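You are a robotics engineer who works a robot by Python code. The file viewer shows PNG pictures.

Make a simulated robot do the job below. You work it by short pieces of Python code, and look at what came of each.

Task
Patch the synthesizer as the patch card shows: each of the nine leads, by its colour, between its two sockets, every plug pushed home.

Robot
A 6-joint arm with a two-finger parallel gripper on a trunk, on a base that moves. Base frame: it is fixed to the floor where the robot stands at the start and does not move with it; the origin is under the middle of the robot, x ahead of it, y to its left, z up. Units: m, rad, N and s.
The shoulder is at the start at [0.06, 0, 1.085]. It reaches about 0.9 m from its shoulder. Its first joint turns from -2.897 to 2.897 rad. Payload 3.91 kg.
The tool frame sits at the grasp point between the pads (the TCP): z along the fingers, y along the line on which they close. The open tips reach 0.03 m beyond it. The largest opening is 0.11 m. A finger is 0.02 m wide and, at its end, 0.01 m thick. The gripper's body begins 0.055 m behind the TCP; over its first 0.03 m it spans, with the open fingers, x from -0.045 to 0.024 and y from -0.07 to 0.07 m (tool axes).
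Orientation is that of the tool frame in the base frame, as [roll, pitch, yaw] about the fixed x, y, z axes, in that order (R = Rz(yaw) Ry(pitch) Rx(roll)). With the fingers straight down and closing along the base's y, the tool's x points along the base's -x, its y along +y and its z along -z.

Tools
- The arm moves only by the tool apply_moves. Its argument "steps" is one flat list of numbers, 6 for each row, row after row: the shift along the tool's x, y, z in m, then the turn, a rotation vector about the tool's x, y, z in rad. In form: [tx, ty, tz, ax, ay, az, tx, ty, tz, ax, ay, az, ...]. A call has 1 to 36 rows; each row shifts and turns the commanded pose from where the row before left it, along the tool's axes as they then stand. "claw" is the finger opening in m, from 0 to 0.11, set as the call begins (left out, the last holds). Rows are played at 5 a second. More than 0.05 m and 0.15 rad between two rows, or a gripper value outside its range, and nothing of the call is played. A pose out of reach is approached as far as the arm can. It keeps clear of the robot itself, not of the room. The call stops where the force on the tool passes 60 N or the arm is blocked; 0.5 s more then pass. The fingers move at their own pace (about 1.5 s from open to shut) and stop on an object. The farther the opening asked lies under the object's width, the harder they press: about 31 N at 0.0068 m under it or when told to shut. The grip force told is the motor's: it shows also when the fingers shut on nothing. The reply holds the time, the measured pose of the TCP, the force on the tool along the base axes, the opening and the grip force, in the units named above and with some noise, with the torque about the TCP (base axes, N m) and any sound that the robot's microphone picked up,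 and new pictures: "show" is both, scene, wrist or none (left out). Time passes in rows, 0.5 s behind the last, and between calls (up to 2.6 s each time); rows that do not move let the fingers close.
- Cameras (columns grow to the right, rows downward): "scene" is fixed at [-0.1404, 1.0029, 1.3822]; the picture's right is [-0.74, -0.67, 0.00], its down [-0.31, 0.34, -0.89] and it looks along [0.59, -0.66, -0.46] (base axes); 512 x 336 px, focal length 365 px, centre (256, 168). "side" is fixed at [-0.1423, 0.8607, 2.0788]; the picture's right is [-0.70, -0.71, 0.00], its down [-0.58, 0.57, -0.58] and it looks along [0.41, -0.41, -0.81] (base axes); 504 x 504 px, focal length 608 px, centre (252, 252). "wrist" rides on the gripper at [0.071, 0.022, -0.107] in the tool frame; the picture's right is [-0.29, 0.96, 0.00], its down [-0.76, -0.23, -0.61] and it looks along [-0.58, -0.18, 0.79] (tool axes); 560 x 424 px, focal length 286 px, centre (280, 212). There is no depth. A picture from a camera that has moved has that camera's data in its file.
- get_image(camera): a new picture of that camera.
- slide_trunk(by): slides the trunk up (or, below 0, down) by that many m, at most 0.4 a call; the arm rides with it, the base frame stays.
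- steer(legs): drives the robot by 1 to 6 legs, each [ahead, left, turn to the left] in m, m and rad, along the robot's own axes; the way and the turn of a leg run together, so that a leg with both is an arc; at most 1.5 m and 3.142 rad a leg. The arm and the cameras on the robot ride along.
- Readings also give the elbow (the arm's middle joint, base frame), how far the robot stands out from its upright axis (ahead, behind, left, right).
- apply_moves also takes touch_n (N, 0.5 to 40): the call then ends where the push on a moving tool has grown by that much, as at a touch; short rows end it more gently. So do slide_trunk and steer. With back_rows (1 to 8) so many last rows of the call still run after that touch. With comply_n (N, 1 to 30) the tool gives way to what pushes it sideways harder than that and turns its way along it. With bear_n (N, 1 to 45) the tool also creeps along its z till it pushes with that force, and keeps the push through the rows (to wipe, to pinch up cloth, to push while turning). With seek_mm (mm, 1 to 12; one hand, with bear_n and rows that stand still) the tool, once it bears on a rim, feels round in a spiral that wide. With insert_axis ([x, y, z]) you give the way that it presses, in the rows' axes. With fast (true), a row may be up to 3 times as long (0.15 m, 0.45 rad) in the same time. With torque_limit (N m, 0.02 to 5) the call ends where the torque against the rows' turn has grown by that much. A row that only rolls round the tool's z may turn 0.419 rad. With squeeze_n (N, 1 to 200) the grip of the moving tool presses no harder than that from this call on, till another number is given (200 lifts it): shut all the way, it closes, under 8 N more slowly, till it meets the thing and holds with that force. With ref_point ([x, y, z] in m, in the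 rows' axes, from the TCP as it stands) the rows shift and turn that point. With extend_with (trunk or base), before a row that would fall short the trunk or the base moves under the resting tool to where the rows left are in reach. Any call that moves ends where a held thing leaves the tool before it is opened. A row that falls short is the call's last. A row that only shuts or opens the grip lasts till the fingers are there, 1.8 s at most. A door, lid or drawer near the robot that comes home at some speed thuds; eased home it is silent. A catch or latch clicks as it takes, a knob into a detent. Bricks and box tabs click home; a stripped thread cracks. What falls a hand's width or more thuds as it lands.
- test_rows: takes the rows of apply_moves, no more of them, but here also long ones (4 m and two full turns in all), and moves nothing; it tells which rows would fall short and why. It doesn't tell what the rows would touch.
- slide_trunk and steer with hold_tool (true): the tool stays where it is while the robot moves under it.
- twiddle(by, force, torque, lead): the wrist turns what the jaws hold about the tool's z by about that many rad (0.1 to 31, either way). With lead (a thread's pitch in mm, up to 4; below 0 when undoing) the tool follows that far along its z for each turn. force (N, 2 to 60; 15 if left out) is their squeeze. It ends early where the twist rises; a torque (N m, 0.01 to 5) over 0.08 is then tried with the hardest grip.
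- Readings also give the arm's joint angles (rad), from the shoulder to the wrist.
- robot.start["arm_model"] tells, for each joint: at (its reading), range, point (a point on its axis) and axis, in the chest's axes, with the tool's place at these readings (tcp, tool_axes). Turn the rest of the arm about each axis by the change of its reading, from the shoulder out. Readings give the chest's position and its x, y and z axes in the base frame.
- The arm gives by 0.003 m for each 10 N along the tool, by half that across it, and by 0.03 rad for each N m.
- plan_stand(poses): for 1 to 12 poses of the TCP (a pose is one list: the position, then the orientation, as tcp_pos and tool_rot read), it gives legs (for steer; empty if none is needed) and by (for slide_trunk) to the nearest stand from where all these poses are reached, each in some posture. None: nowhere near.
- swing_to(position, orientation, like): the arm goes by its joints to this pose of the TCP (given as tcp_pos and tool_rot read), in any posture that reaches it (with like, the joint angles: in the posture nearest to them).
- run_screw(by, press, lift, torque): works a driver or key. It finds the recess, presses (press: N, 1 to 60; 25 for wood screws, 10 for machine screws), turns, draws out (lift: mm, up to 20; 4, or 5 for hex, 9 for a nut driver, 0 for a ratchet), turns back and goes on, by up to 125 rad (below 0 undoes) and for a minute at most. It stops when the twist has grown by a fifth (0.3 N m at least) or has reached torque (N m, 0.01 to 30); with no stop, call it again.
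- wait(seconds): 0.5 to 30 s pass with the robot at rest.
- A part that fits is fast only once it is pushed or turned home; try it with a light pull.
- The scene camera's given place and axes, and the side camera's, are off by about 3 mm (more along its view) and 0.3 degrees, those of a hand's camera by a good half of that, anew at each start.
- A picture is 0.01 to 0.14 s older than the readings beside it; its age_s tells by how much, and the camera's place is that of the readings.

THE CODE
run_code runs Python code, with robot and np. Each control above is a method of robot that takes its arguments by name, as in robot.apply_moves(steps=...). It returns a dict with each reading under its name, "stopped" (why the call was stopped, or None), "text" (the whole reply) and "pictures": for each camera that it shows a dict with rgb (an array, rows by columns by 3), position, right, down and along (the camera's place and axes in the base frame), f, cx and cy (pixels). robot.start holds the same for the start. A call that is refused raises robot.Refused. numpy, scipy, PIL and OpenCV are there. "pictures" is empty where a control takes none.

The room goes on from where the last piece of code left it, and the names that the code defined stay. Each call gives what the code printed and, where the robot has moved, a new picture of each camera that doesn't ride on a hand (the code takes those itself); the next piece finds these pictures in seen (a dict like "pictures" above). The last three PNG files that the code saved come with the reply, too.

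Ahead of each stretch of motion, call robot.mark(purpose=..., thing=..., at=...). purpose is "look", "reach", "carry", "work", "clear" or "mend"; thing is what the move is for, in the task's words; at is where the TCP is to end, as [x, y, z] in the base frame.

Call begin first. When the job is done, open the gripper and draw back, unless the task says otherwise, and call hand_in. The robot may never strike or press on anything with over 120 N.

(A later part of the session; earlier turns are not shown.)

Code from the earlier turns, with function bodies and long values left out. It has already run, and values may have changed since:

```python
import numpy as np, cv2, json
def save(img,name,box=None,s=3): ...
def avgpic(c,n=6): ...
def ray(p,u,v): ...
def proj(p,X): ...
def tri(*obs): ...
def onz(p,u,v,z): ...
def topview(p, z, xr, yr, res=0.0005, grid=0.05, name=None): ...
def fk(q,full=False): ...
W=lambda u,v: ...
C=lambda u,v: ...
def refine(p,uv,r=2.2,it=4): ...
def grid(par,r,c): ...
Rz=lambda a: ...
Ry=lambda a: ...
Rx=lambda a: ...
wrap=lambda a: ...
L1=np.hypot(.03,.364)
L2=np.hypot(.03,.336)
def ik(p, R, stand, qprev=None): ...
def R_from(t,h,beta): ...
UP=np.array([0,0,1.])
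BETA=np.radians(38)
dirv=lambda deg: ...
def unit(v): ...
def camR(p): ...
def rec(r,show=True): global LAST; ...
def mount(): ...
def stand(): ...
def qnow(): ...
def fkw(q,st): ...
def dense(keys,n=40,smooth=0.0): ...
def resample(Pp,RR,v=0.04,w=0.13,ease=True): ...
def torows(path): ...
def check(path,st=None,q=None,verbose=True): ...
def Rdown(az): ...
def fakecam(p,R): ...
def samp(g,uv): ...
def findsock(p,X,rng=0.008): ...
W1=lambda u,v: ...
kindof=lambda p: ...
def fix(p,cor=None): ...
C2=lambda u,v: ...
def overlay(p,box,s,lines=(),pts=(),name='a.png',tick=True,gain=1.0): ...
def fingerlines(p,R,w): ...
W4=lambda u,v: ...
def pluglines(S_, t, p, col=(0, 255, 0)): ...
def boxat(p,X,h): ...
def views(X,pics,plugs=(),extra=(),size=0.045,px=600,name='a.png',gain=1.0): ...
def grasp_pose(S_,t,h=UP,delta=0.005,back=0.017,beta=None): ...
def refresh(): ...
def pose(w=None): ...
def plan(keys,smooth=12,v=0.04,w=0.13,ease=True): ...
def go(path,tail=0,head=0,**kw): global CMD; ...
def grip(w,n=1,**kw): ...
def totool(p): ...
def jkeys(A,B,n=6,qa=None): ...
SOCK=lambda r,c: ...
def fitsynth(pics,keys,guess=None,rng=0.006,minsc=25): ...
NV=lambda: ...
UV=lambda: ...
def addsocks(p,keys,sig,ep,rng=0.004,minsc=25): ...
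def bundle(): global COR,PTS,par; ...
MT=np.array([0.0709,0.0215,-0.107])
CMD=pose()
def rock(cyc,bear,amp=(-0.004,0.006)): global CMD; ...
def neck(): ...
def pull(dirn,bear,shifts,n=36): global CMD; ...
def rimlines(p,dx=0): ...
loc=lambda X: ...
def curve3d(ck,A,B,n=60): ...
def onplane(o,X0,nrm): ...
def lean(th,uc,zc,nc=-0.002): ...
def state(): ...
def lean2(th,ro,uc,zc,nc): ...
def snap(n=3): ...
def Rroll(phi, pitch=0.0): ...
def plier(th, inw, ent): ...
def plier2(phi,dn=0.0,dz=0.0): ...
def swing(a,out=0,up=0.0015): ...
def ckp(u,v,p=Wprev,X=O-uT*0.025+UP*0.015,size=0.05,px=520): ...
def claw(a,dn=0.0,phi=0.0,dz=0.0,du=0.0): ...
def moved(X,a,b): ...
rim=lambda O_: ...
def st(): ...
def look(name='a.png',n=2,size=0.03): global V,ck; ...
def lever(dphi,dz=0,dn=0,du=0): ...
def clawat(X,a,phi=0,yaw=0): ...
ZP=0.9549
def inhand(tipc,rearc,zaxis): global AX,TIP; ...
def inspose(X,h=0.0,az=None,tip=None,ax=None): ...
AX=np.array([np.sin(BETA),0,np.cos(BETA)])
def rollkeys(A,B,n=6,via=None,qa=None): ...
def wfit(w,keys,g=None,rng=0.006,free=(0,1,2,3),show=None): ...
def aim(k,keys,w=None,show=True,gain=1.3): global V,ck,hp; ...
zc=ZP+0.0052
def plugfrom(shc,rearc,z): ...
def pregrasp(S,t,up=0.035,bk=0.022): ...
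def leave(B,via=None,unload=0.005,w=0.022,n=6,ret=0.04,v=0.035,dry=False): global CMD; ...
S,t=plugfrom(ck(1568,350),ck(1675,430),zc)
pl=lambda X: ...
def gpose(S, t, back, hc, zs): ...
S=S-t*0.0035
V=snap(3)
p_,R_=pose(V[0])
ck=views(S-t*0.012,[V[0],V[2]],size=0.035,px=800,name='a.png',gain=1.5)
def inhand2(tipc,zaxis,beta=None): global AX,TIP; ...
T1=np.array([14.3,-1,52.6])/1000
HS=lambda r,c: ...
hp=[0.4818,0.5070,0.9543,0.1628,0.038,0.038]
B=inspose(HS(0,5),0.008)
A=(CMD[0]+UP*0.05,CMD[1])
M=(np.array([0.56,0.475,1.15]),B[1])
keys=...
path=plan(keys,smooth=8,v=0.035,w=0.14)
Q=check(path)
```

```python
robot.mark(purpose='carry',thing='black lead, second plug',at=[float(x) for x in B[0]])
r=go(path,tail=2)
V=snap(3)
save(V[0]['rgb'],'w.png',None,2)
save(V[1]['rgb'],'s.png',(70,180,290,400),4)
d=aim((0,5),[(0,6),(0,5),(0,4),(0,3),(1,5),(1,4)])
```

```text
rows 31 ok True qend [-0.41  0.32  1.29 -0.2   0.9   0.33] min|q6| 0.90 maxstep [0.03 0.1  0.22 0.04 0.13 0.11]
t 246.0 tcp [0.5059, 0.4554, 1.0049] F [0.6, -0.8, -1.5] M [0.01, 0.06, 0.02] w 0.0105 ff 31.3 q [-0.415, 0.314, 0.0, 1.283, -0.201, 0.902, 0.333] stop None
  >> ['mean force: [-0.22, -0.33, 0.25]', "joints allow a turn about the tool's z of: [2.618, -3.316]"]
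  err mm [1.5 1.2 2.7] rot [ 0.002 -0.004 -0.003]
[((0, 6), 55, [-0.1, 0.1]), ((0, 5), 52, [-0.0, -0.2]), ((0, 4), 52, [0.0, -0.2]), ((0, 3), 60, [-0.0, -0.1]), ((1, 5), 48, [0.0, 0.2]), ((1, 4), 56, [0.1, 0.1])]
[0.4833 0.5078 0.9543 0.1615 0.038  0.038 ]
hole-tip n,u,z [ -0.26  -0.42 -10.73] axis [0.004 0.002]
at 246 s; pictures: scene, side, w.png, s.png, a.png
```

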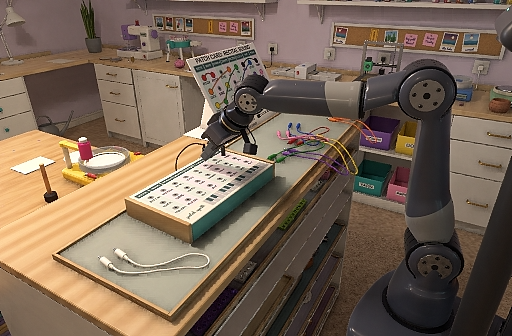

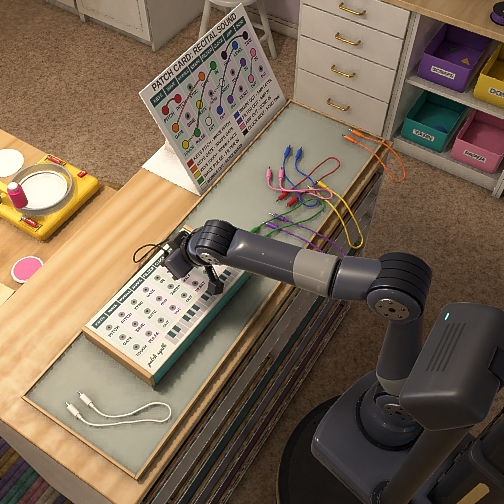

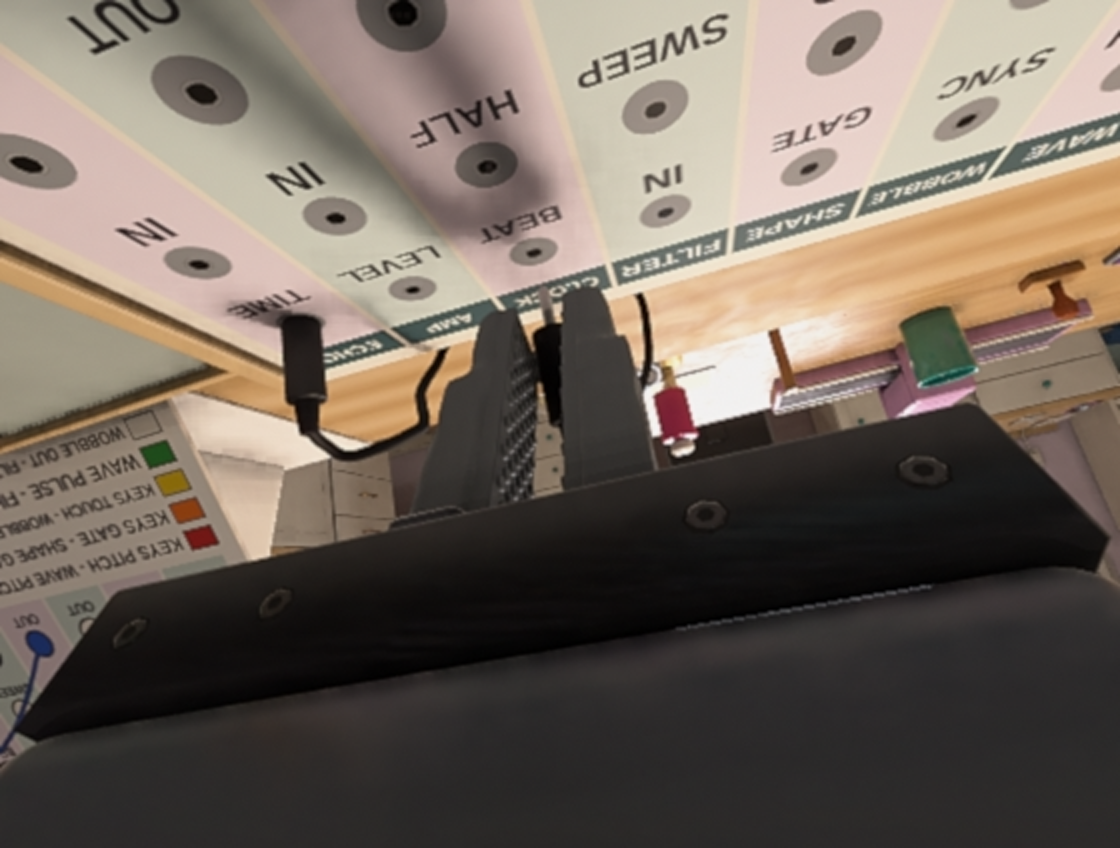

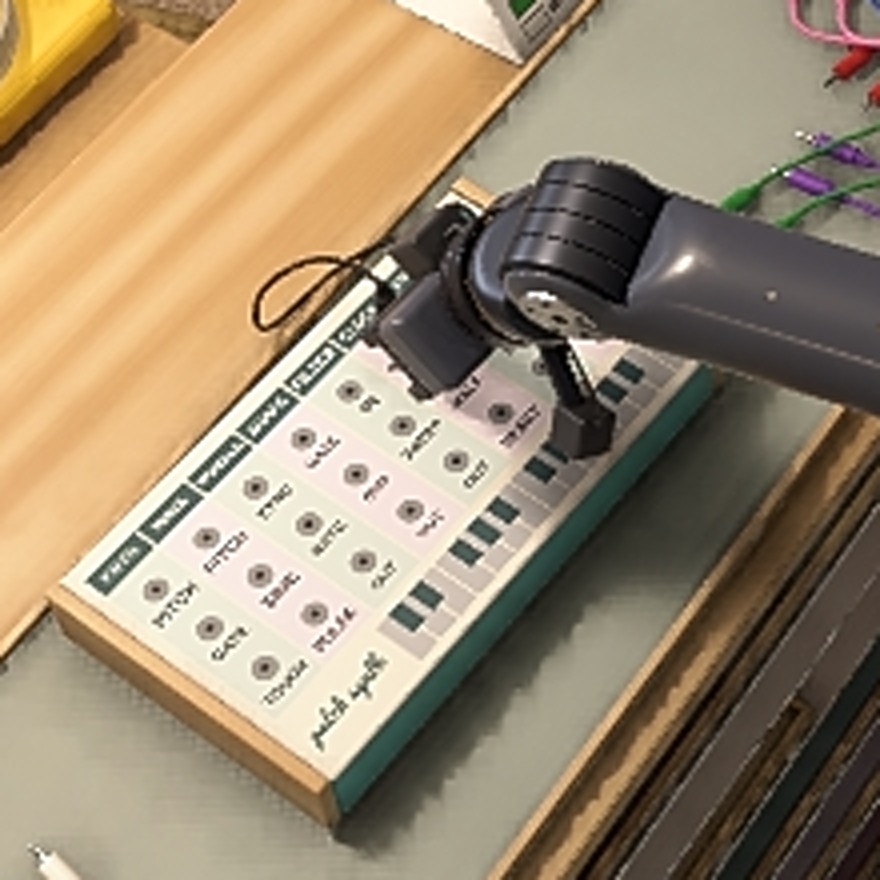

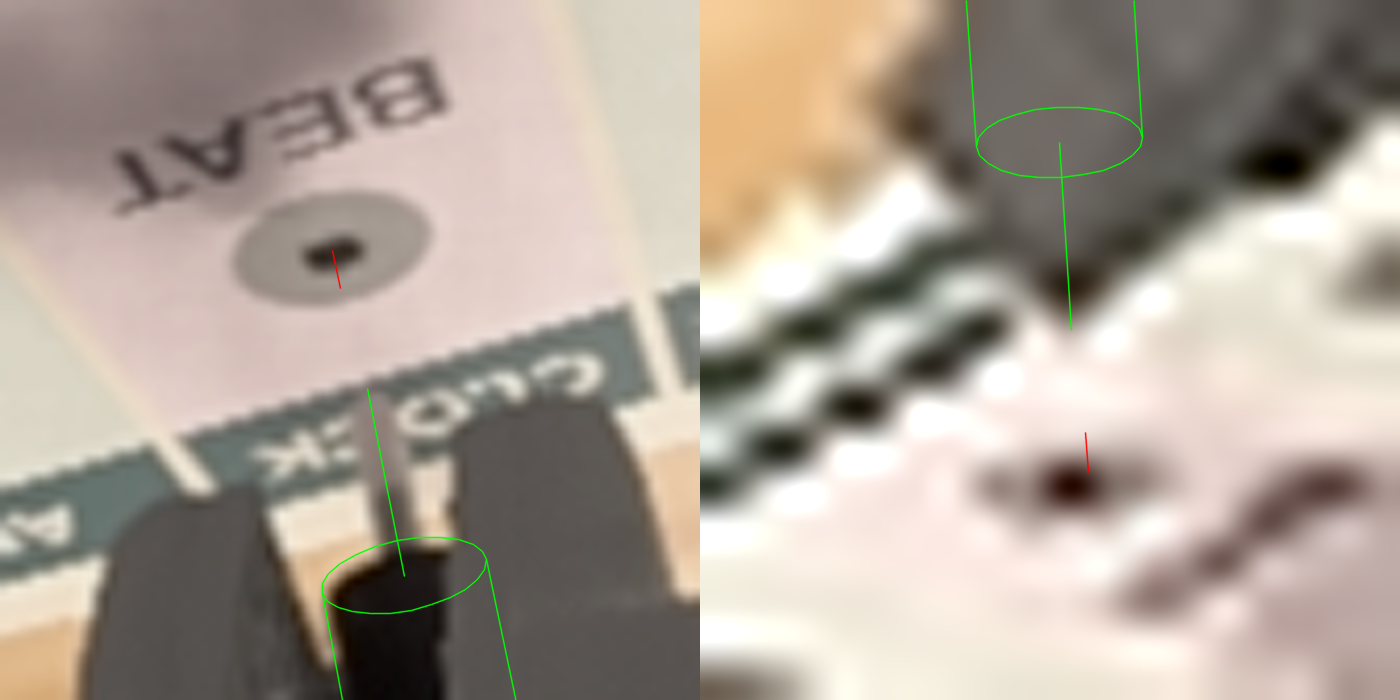

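```python
def down(d,depth,touch=5,step=0.002,first=0.004):
    p0,R0=CMD; h=-d[2]; q0=p0+d*[1,1,0]
    zs=[]; z=0
    while z<h+depth-1e-6:
        z=min(z+(first if z+first<h-0.001 else step),h+depth); zs.append(z)
    path=[CMD]+[(q0-UP*z,R0) for z in zs]
    return go(path,tail=0,touch_n=touch)
robot.mark(purpose='work',thing='black lead, second plug into CLOCK BEAT',at=[float(x) for x in CMD[0]+d-UP*0.014])
r=down(d,0.0095)
V=snap(3)
d=aim((0,5),[(0,6),(0,4),(0,3),(1,5),(1,4),(1,6)],gain=1.6)
```

```text
rows 9 ok True qend [-0.41  0.32  1.34 -0.21  0.84  0.35] min|q6| 0.84 maxstep [0.   0.   0.02 0.   0.01 0.  ]
t 248.2 tcp [0.5064, 0.4544, 0.9854] F [-2.9, 3.7, 3.2] M [0.13, 0.05, 0.1] w 0.0105 ff 32.0 q [-0.41, 0.323, 0.0, 1.33, -0.204, 0.843, 0.34] stop None
  >> ["joints allow a turn about the tool's z of: [2.618, -3.316]"]
  err mm [2.2 1.8 2.4] rot [ 0.005 -0.004  0.001]
[((0, 6), 50, [-0.1, -0.0]), ((0, 4), 47, [-0.0, -0.1]), ((0, 3), 55, [-0.1, -0.2]), ((1, 5), 39, [0.0, 0.1]), ((1, 4), 52, [0.1, 0.1]), ((1, 6), 52, [0.0, 0.0])]
[0.4829 0.5087 0.9527 0.1627 0.038  0.038 ]
hole-tip n,u,z [-1.01  0.29  8.15] axis [0.005 0.004]
at 248 s; pictures: scene, side, a.png
```

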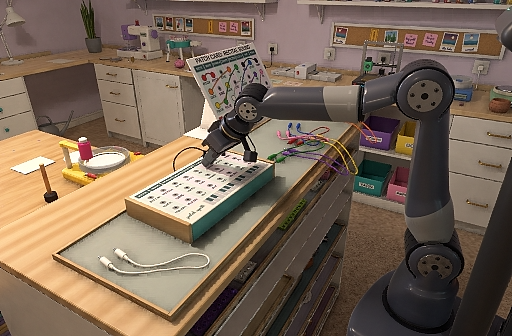

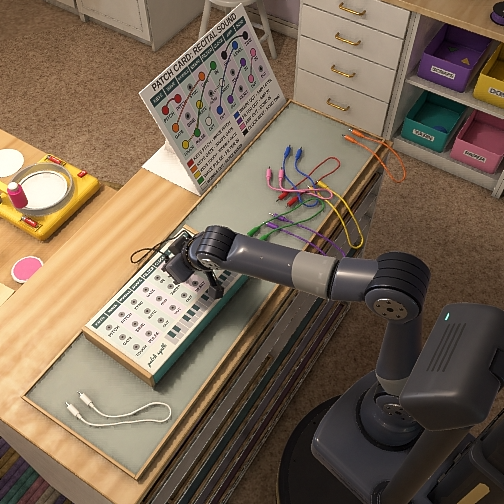

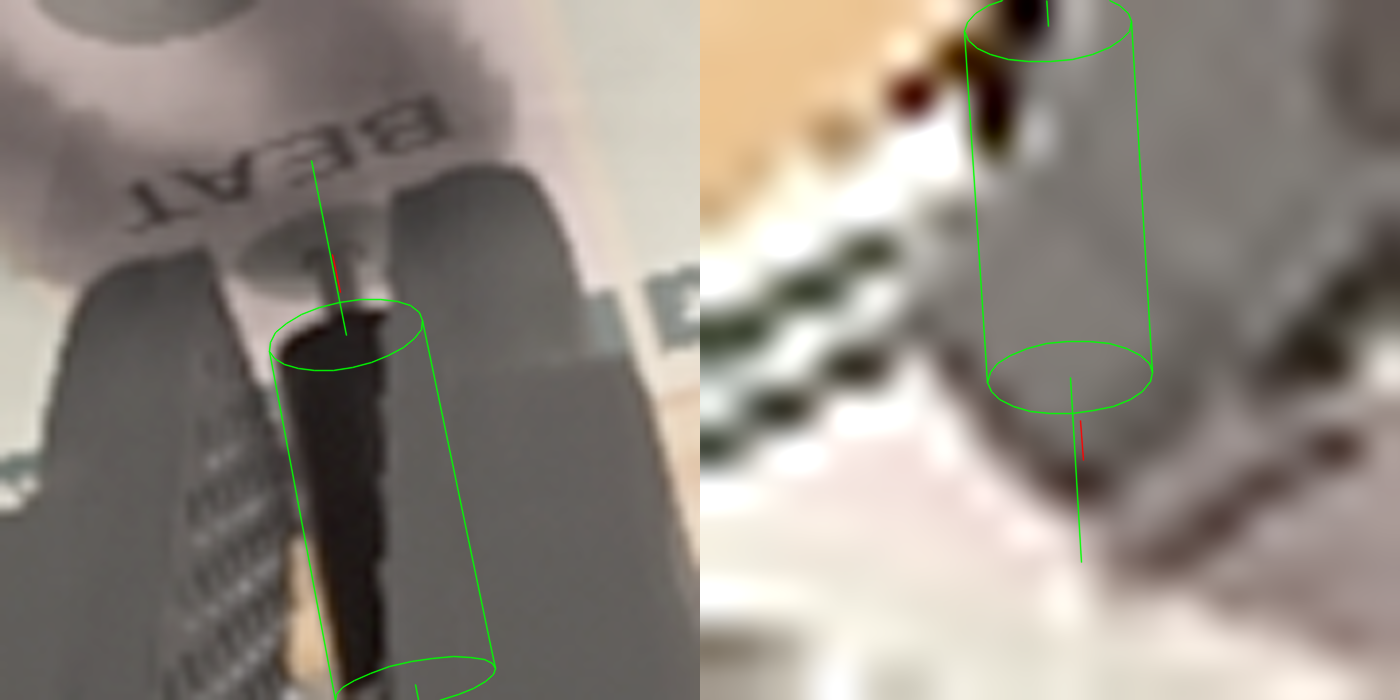

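```python
p0,R0=CMD
p1=p0+UP*0.010+NV()*0.003+UV()*0.0005
r=go([CMD,CMD,CMD,(0.5*(p0+p1),R0),(p1,R0)],tail=0,claw=0.0155)
r=grip(0.0,1)
path=[CMD]+[(p1-UP*z/1000,R0) for z in np.arange(2,14.1,2)]
r=go(path,tail=0,touch_n=18)
V=snap(3)
ck=views(HS(0,5)+UP*0.008,[V[0],V[2]],size=0.025,px=700,name='a.png',gain=1.7)
```

```text
rows 4 ok True qend [-0.41  0.33  1.3  -0.2   0.87  0.34] min|q6| 0.84 maxstep [0.   0.   0.02 0.01 0.02 0.  ]
t 250.2 tcp [0.51, 0.4553, 0.9961] F [-1.4, 0.4, 0.0] M [-0.01, 0.01, 0.0] w 0.0159 ff 0.0 q [-0.414, 0.33, 0.0, 1.29, -0.206, 0.885, 0.34] stop None
  >> ["joints allow a turn about the tool's z of: [2.618, -3.316]"]
  err mm [1.5 0.4 2.9] rot [-0.001  0.    -0.005]
t 250.7 tcp [0.5103, 0.4549, 0.9957] F [-0.5, 0.5, 1.1] M [0.0, 0.04, 0.04] w 0.0107 ff 30.4 q [-0.412, 0.33, 0.0, 1.29, -0.204, 0.885, 0.339] stop None
  >> ['mean force: [-0.72, 0.52, 0.08]', "joints allow a turn about the tool's z of: [2.618, -3.316]"]
rows 7 ok True qend [-0.41  0.33  1.34 -0.21  0.83  0.35] min|q6| 0.83 maxstep [0.   0.   0.02 0.   0.02 0.  ]
t 252.3 tcp [0.5098, 0.4549, 0.9881] F [1.4, -0.1, 13.0] M [0.02, -0.29, -0.03] w 0.0107 ff 31.1 q [-0.414, 0.328, 0.0, 1.323, -0.22, 0.84, 0.354] stop None
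  >> ["joints allow a turn about the tool's z of: [2.618, -3.316]", 'heard: snap']
  err mm [1.3 0.2 9.3] rot [ 0.003 -0.016 -0.004]
at 252 s; pictures: scene, side, a.png
```

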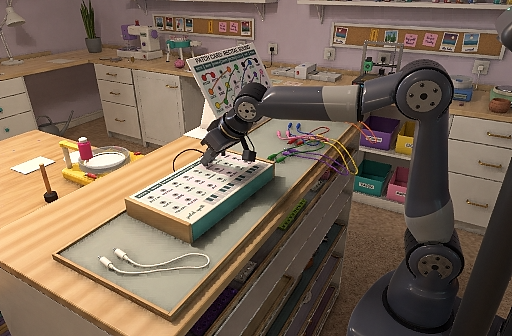

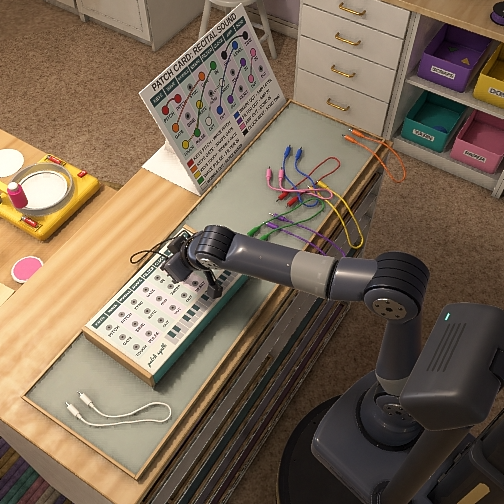

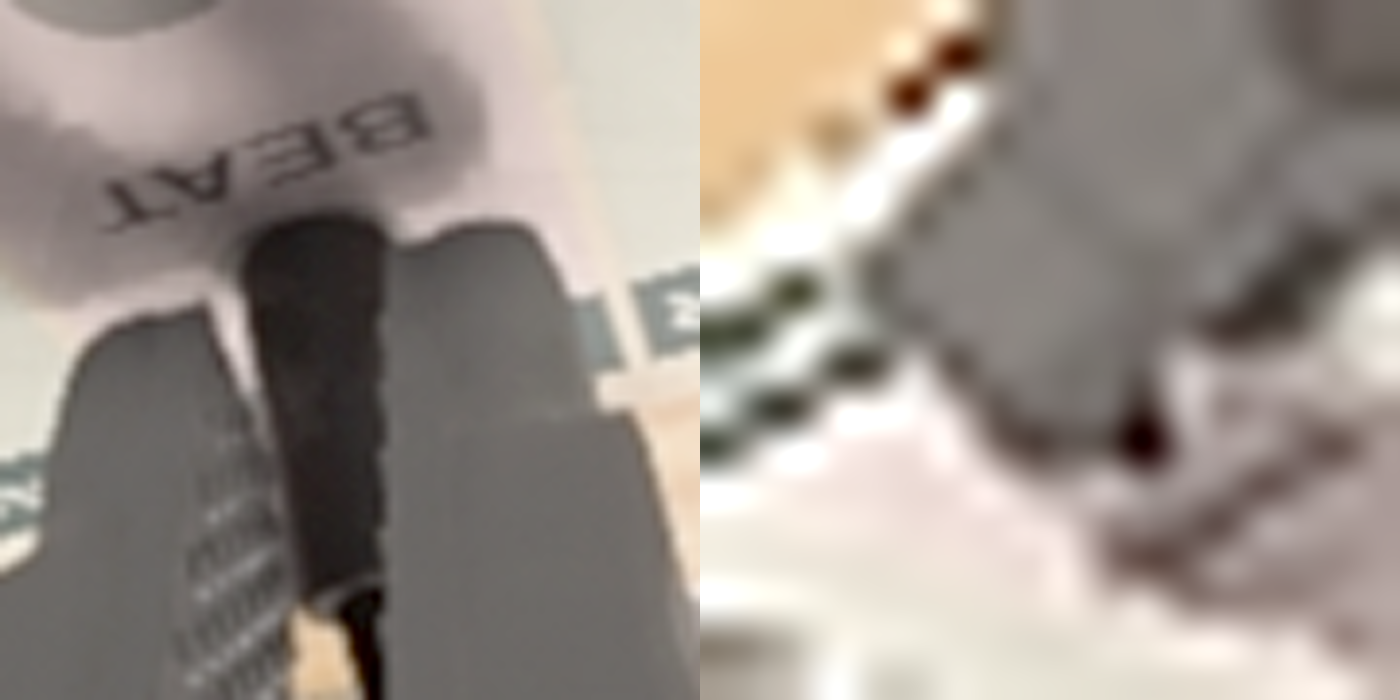

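```python
V=snap(8)
ZT=0.9075
a=topview(fix(V[1]),ZT+0.005,(0.28,0.68),(-0.26,0.36),res=0.0004,name='a.png')
save(V[2]['rgb'],'c.png',(260,105,380,185),10)
```

```text
at 252 s; pictures: a.png, c.png
```

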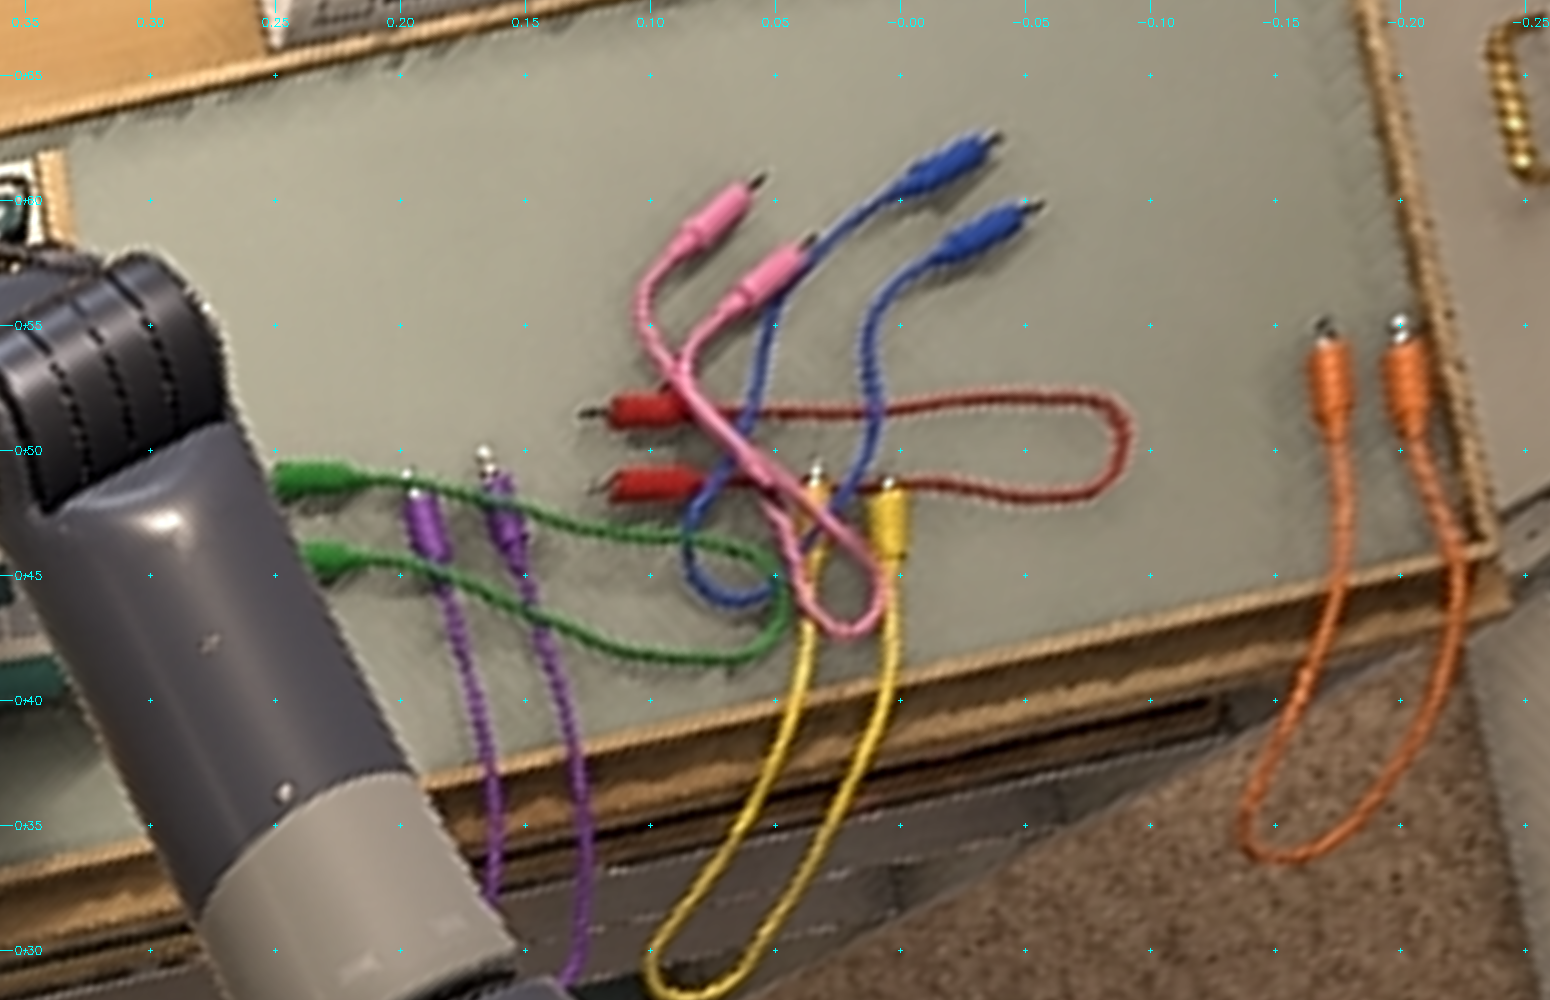

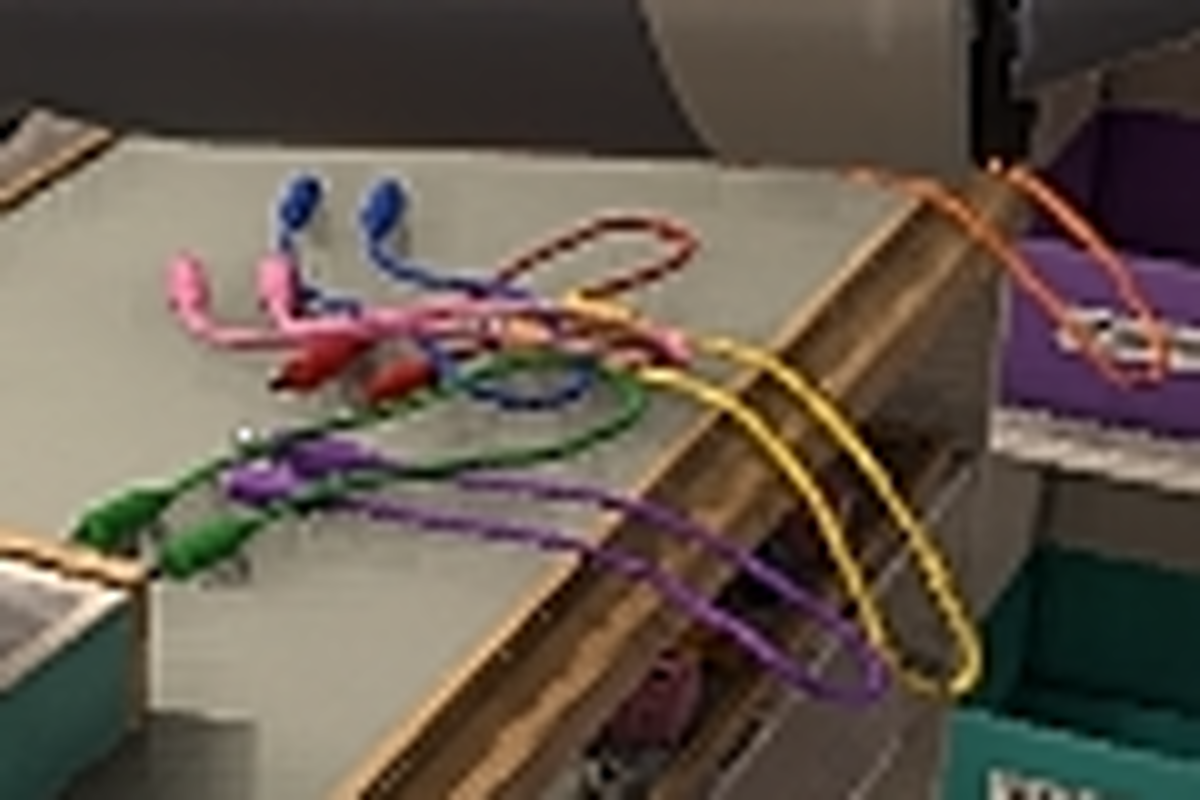

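```python
ZT=0.9083
tv=lambda c,r,x1=0.68,y1=0.36,res=0.0004:np.array([x1-r*res,y1-c*res,ZT+0.0052])
S=tv(745,190); t=unit(S-tv(700,232)); print(S,np.degrees(np.arctan2(t[1],t[0])))
def pl(X):
    return np.round(np.array([(X-S)@t,(X-S)@np.cross(UP,t),X[2]-ZS])*1000,1)
ZS=ZT
B=gpose(S,t,0.034,0.024,ZS)
path=leave(B,via=[0.50,0.25,1.17],dry=True,unload=0.006)
print(np.round([p for p,R in path][::3],3)); print('cam z',np.round([(p+R@MT)[2] for p,R in path][::3],3))
```

```text
[0.604  0.062  0.9135] -46.97493401088185
rows 24 ok True qend [ 0.1   0.48  1.3  -0.83  0.78 -1.99] min|q6| 0.78 maxstep [0.03 0.04 0.04 0.06 0.08 0.15]
[[0.508 0.455 0.979]
 [0.508 0.455 0.985]
 [0.492 0.422 1.044]
 [0.499 0.357 1.073]
 [0.508 0.297 1.082]
 [0.521 0.24  1.073]
 [0.536 0.186 1.045]
 [0.554 0.135 1.   ]
 [0.569 0.1   0.959]]
cam z [1.019 1.025 1.082 1.113 1.136 1.147 1.142 1.115 1.08 ]
at 252 s; pictures: none, as the robot has not moved
```

```python
robot.mark(purpose='reach',thing='pink lead, first plug',at=[float(x) for x in gpose(S,t,0.018,0.0005,ZS)[0]])
r=leave(B,via=[0.50,0.25,1.17],unload=0.006,w=0.024)
def peek(size=0.035,n=3,cams=(0,),px=800,gain=1.3,ov=True):
    global V,ck
    V=snap(n); p_,R_=pose(V[0]); print('corner',pl(p_+R_@np.array([-0.01,0,0.03])))
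    ck=views(S-t*0.012,[V[i] for i in cams],plugs=[(S,t)] if ov else [],size=size,px=px,name='a.png',gain=gain)
peek(cams=(0,1))
save(V[0]['rgb'],'w.png',None,2)
ck2=views(SOCK(0,6)+UP*0.015,V[1:],size=0.12,px=600,name='b.png',gain=1.1)
```

```text
rows 24 ok True qend [ 0.1   0.48  1.3  -0.83  0.78 -1.99] min|q6| 0.78 maxstep [0.03 0.04 0.04 0.06 0.08 0.15]
t 257.7 tcp [0.5702, 0.099, 0.9611] F [-0.1, -0.2, 0.2] M [0.01, -0.03, -0.01] w 0.0248 ff 0.1 q [0.103, 0.483, 0.0, 1.297, -0.827, 0.789, -1.984] stop None
  >> ["joints allow a turn about the tool's z of: [4.887, -0.873]"]
  err mm [ 1.4 -0.6  2.4] rot [ 0.003 -0.002 -0.008]
corner [-32.7   0.6  26.4]
at 258 s; pictures: scene, side, a.png, w.png, b.png
```

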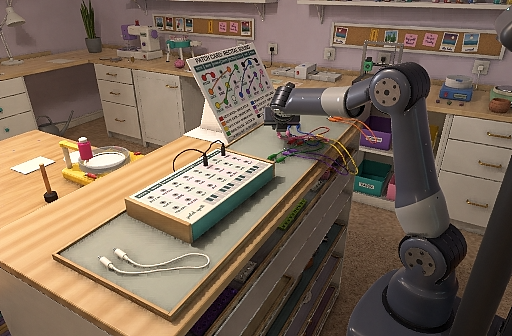

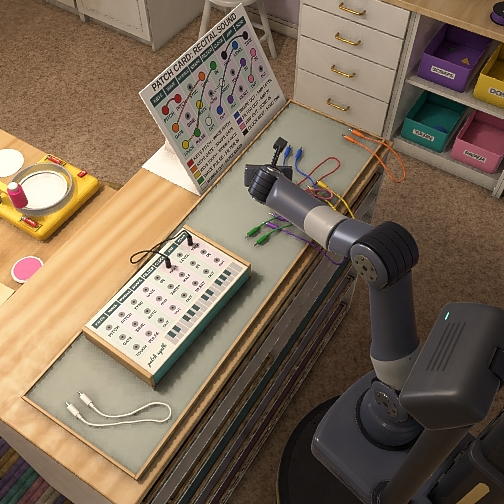

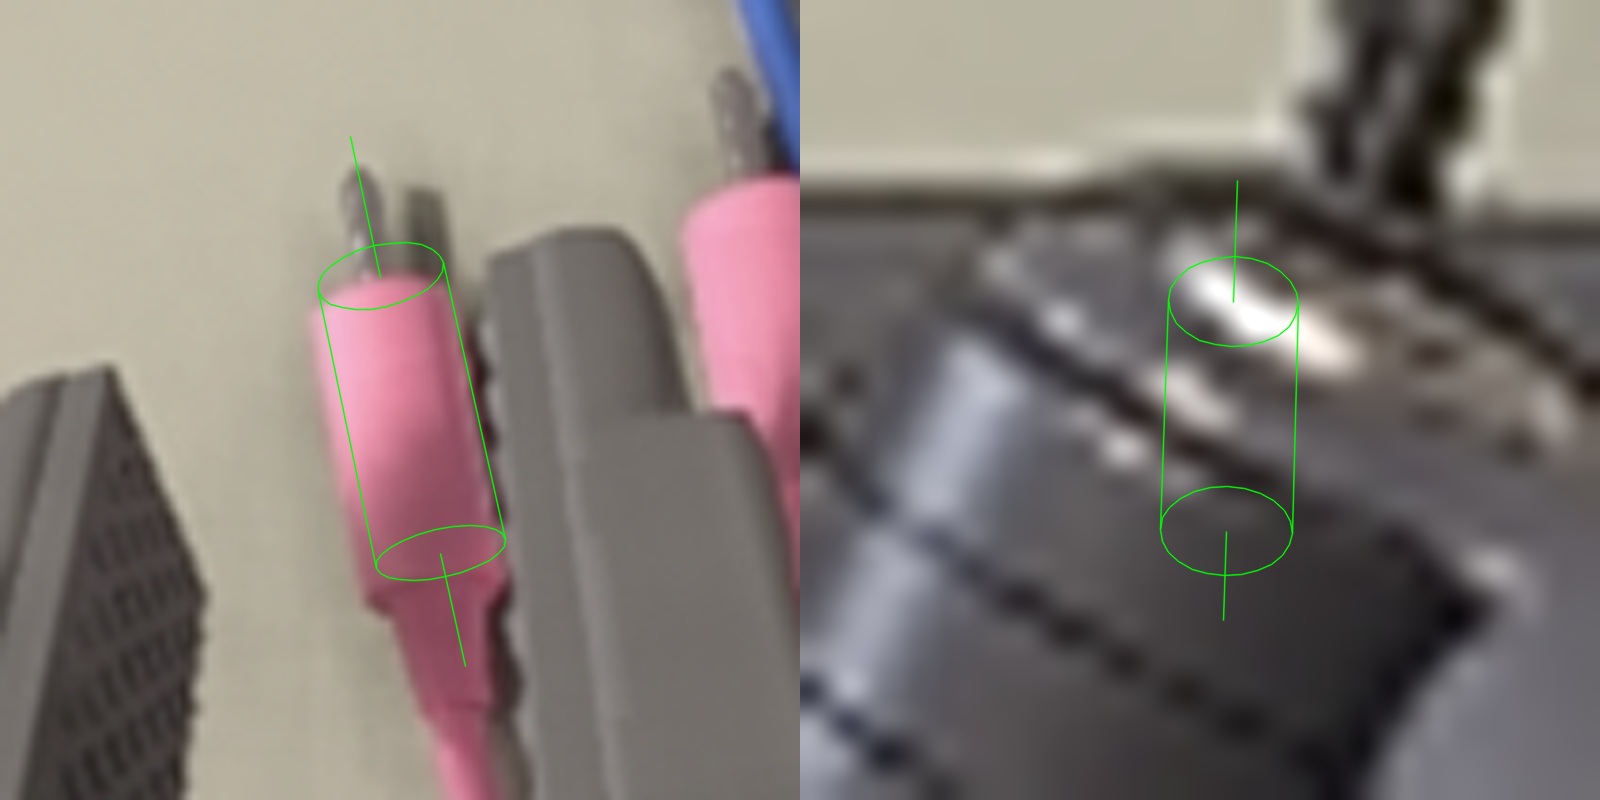

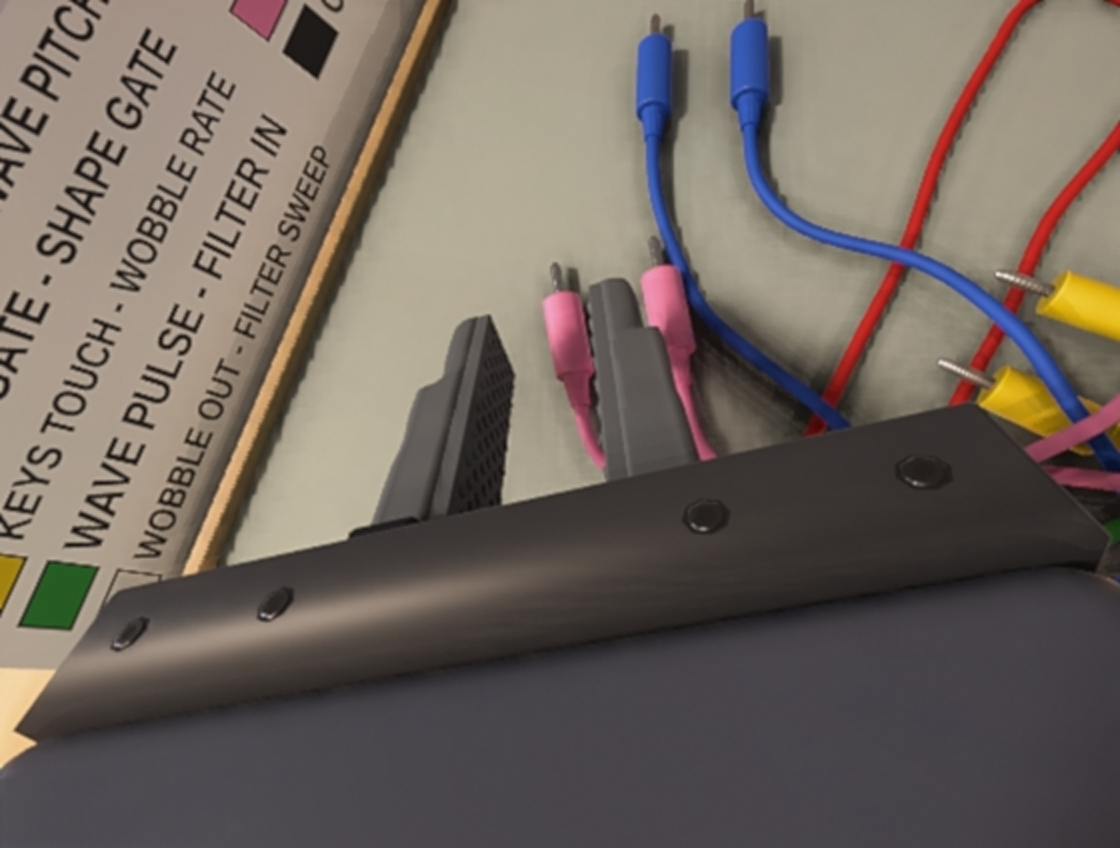

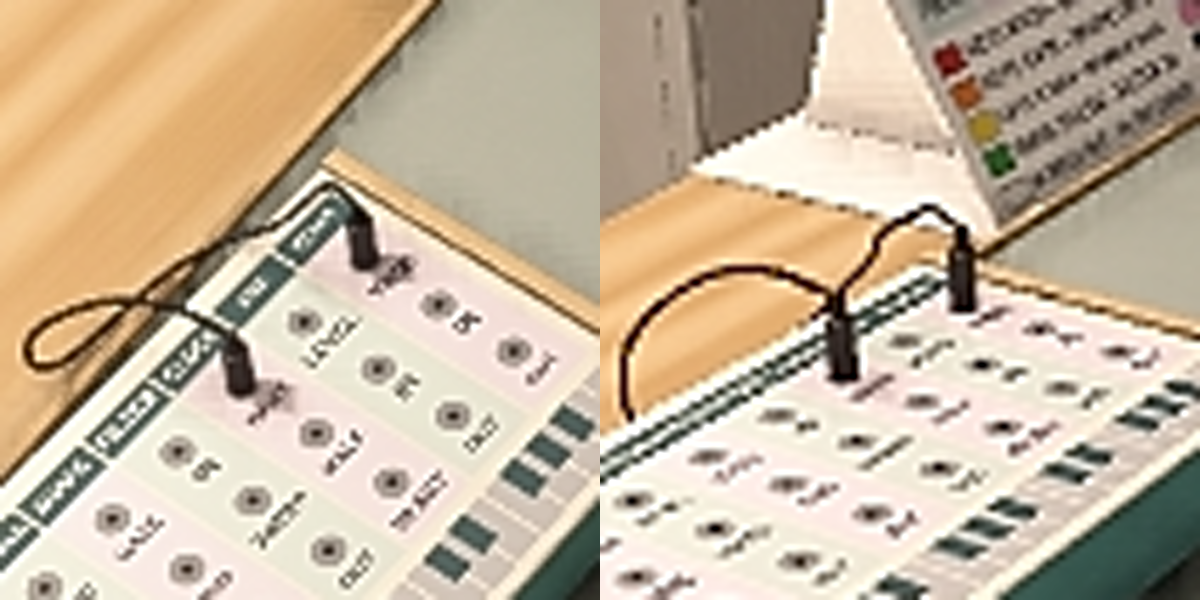

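```python
def take(back=0.0185,w=0.018,hc=-0.0018,via=None,beta=None,cams=(0,)):
    keys=via if via is not None else [gpose(S,t,back+0.006,0.008,ZS)]
    r=go(plan(keys+[gpose(S,t,back,hc,ZS)],smooth=1.5,v=0.009),tail=0,claw=w)
    r=grip(0.0,1)
    peek(ov=False,cams=cams)
S=S-t*0.003
take()
```

```text
rows 5 ok True qend [ 0.12  0.53  1.32 -0.87  0.73 -1.94] min|q6| 0.73 maxstep [0.01 0.01 0.01 0.01 0.02 0.01]
t 258.9 tcp [0.5794, 0.0904, 0.9341] F [-0.4, -0.6, 1.6] M [-0.05, -0.01, 0.0] w 0.018 ff 0.1 q [0.12, 0.534, 0.0, 1.304, -0.866, 0.74, -1.937] stop None
  >> ["joints allow a turn about the tool's z of: [4.887, -1.047]"]
  err mm [ 1.6 -0.9  3.5] rot [ 0.    -0.002 -0.008]
t 259.5 tcp [0.5794, 0.0884, 0.9342] F [-1.2, 0.0, 1.6] M [-0.04, 0.02, 0.0] w 0.0103 ff 30.3 q [0.124, 0.531, 0.0, 1.309, -0.864, 0.731, -1.946] stop None
  >> ['mean force: [-0.3, 0.3, 2.07]', "joints allow a turn about the tool's z of: [4.887, -1.047]"]
corner [-16.6   1.   -0. ]
at 262 s; pictures: scene, side, a.png
```

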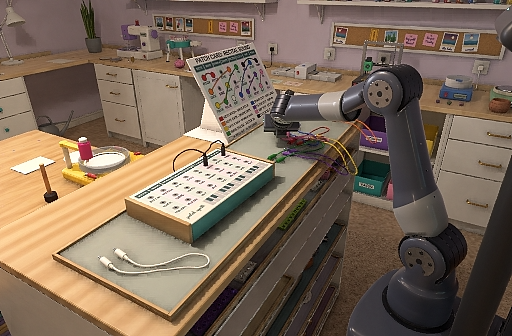

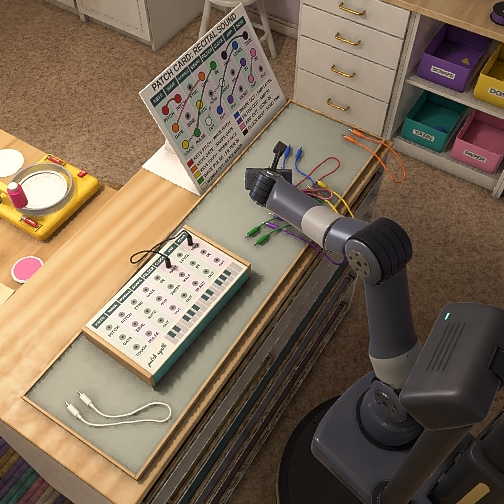

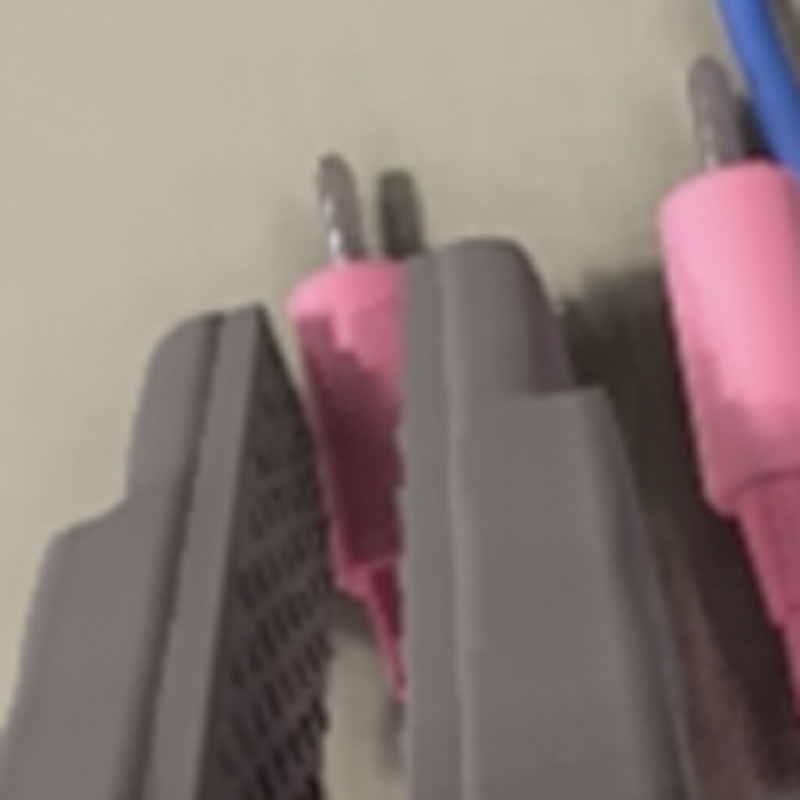

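```python
def inhand3(c,depth=0.0050):
    global TIP,AX
    p_,R_=pose(V[0]); o,dd=ray(*c); o=R_.T@(o-p_); dd=R_.T@dd
    AX=np.array([np.sin(BETA),0,np.cos(BETA)]); nrm=np.array([AX[2],0,-AX[0]]); co=np.array([-0.01,0,0.03])
    TIP=o+dd*(depth-(o-co)@nrm)/(dd@nrm)
    print('TIP',np.round(TIP*1000,1),'beyond low corner %.1f'%((TIP-np.array([0.01,0,0.03]))@AX*1000))
inhand3(ck(330,153))
hp=[0.4825,0.5075,0.9540,0.1625,0.038,0.038]; HP0=list(hp)
def carry(k,via,lift=0.05,h=0.007,pre=0.035,extra=None,dry=False,v=0.035,az=None,n=6):
    B=inspose(grid(HP0,*k),h,az=az); B1=(B[0]+UP*pre,B[1])
    A=(CMD[0]+UP*lift,CMD[1])
    if extra is None: keys=rollkeys(A,B1,n,via=via)+[B]
    else: keys=rollkeys(A,(np.array(extra[0],float),B[1]),n,via=via)+[(np.array(e,float),B[1]) for e in extra[1:]]+[B1,B]
    path=plan(keys,smooth=8,v=v,w=0.14)
    if dry:
        check(path); print(np.round([p for p,R in path][::3],3)); return path
    return go(path,tail=2)
robot.mark(purpose='carry',thing='pink lead, first plug',at=[float(x) for x in inspose(grid(HP0,1,7),0.007)[0]])
r=carry((1,7),via=[0.50,0.22,1.12],lift=0.06)
V=snap(3)
save(V[0]['rgb'],'w.png',None,2)
d=aim((1,7),[(1,7),(1,6),(1,5),(2,7),(2,6),(0,6),(1,4)])
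```

```text
TIP [12.5 -0.7 50.7] beyond low corner 17.9
rows 22 ok True qend [-0.24  0.18  1.43 -0.07  0.87  0.11] min|q6| 0.73 maxstep [0.02 0.04 0.07 0.07 0.08 0.13]
t 266.7 tcp [0.4859, 0.3741, 1.0091] F [-0.4, -0.1, -0.2] M [-0.01, 0.02, -0.02] w 0.0101 ff 30.9 q [-0.236, 0.192, 0.0, 1.414, -0.063, 0.874, 0.108] stop None
  >> ['mean force: [0.09, -0.11, -0.23]', "joints allow a turn about the tool's z of: [2.793, -3.142]"]
  err mm [2.6 1.1 0.8] rot [ 0.003 -0.001 -0.004]
[((1, 7), 52, [-0.0, -0.0]), ((1, 6), 32, [1.7, -0.4]), ((1, 5), 58, [0.1, -0.0]), ((2, 7), 50, [-0.1, 0.1]), ((2, 6), 53, [-0.0, 0.1]), ((0, 6), 41, [-0.2, -0.2]), ((1, 4), 53, [-0.0, 0.1])]
[0.4819 0.5083 0.9537 0.1618 0.038  0.038 ]
hole-tip n,u,z [-3.39  0.2  -8.15] axis [0.001 0.002]
at 268 s; pictures: scene, side, w.png, a.png
```

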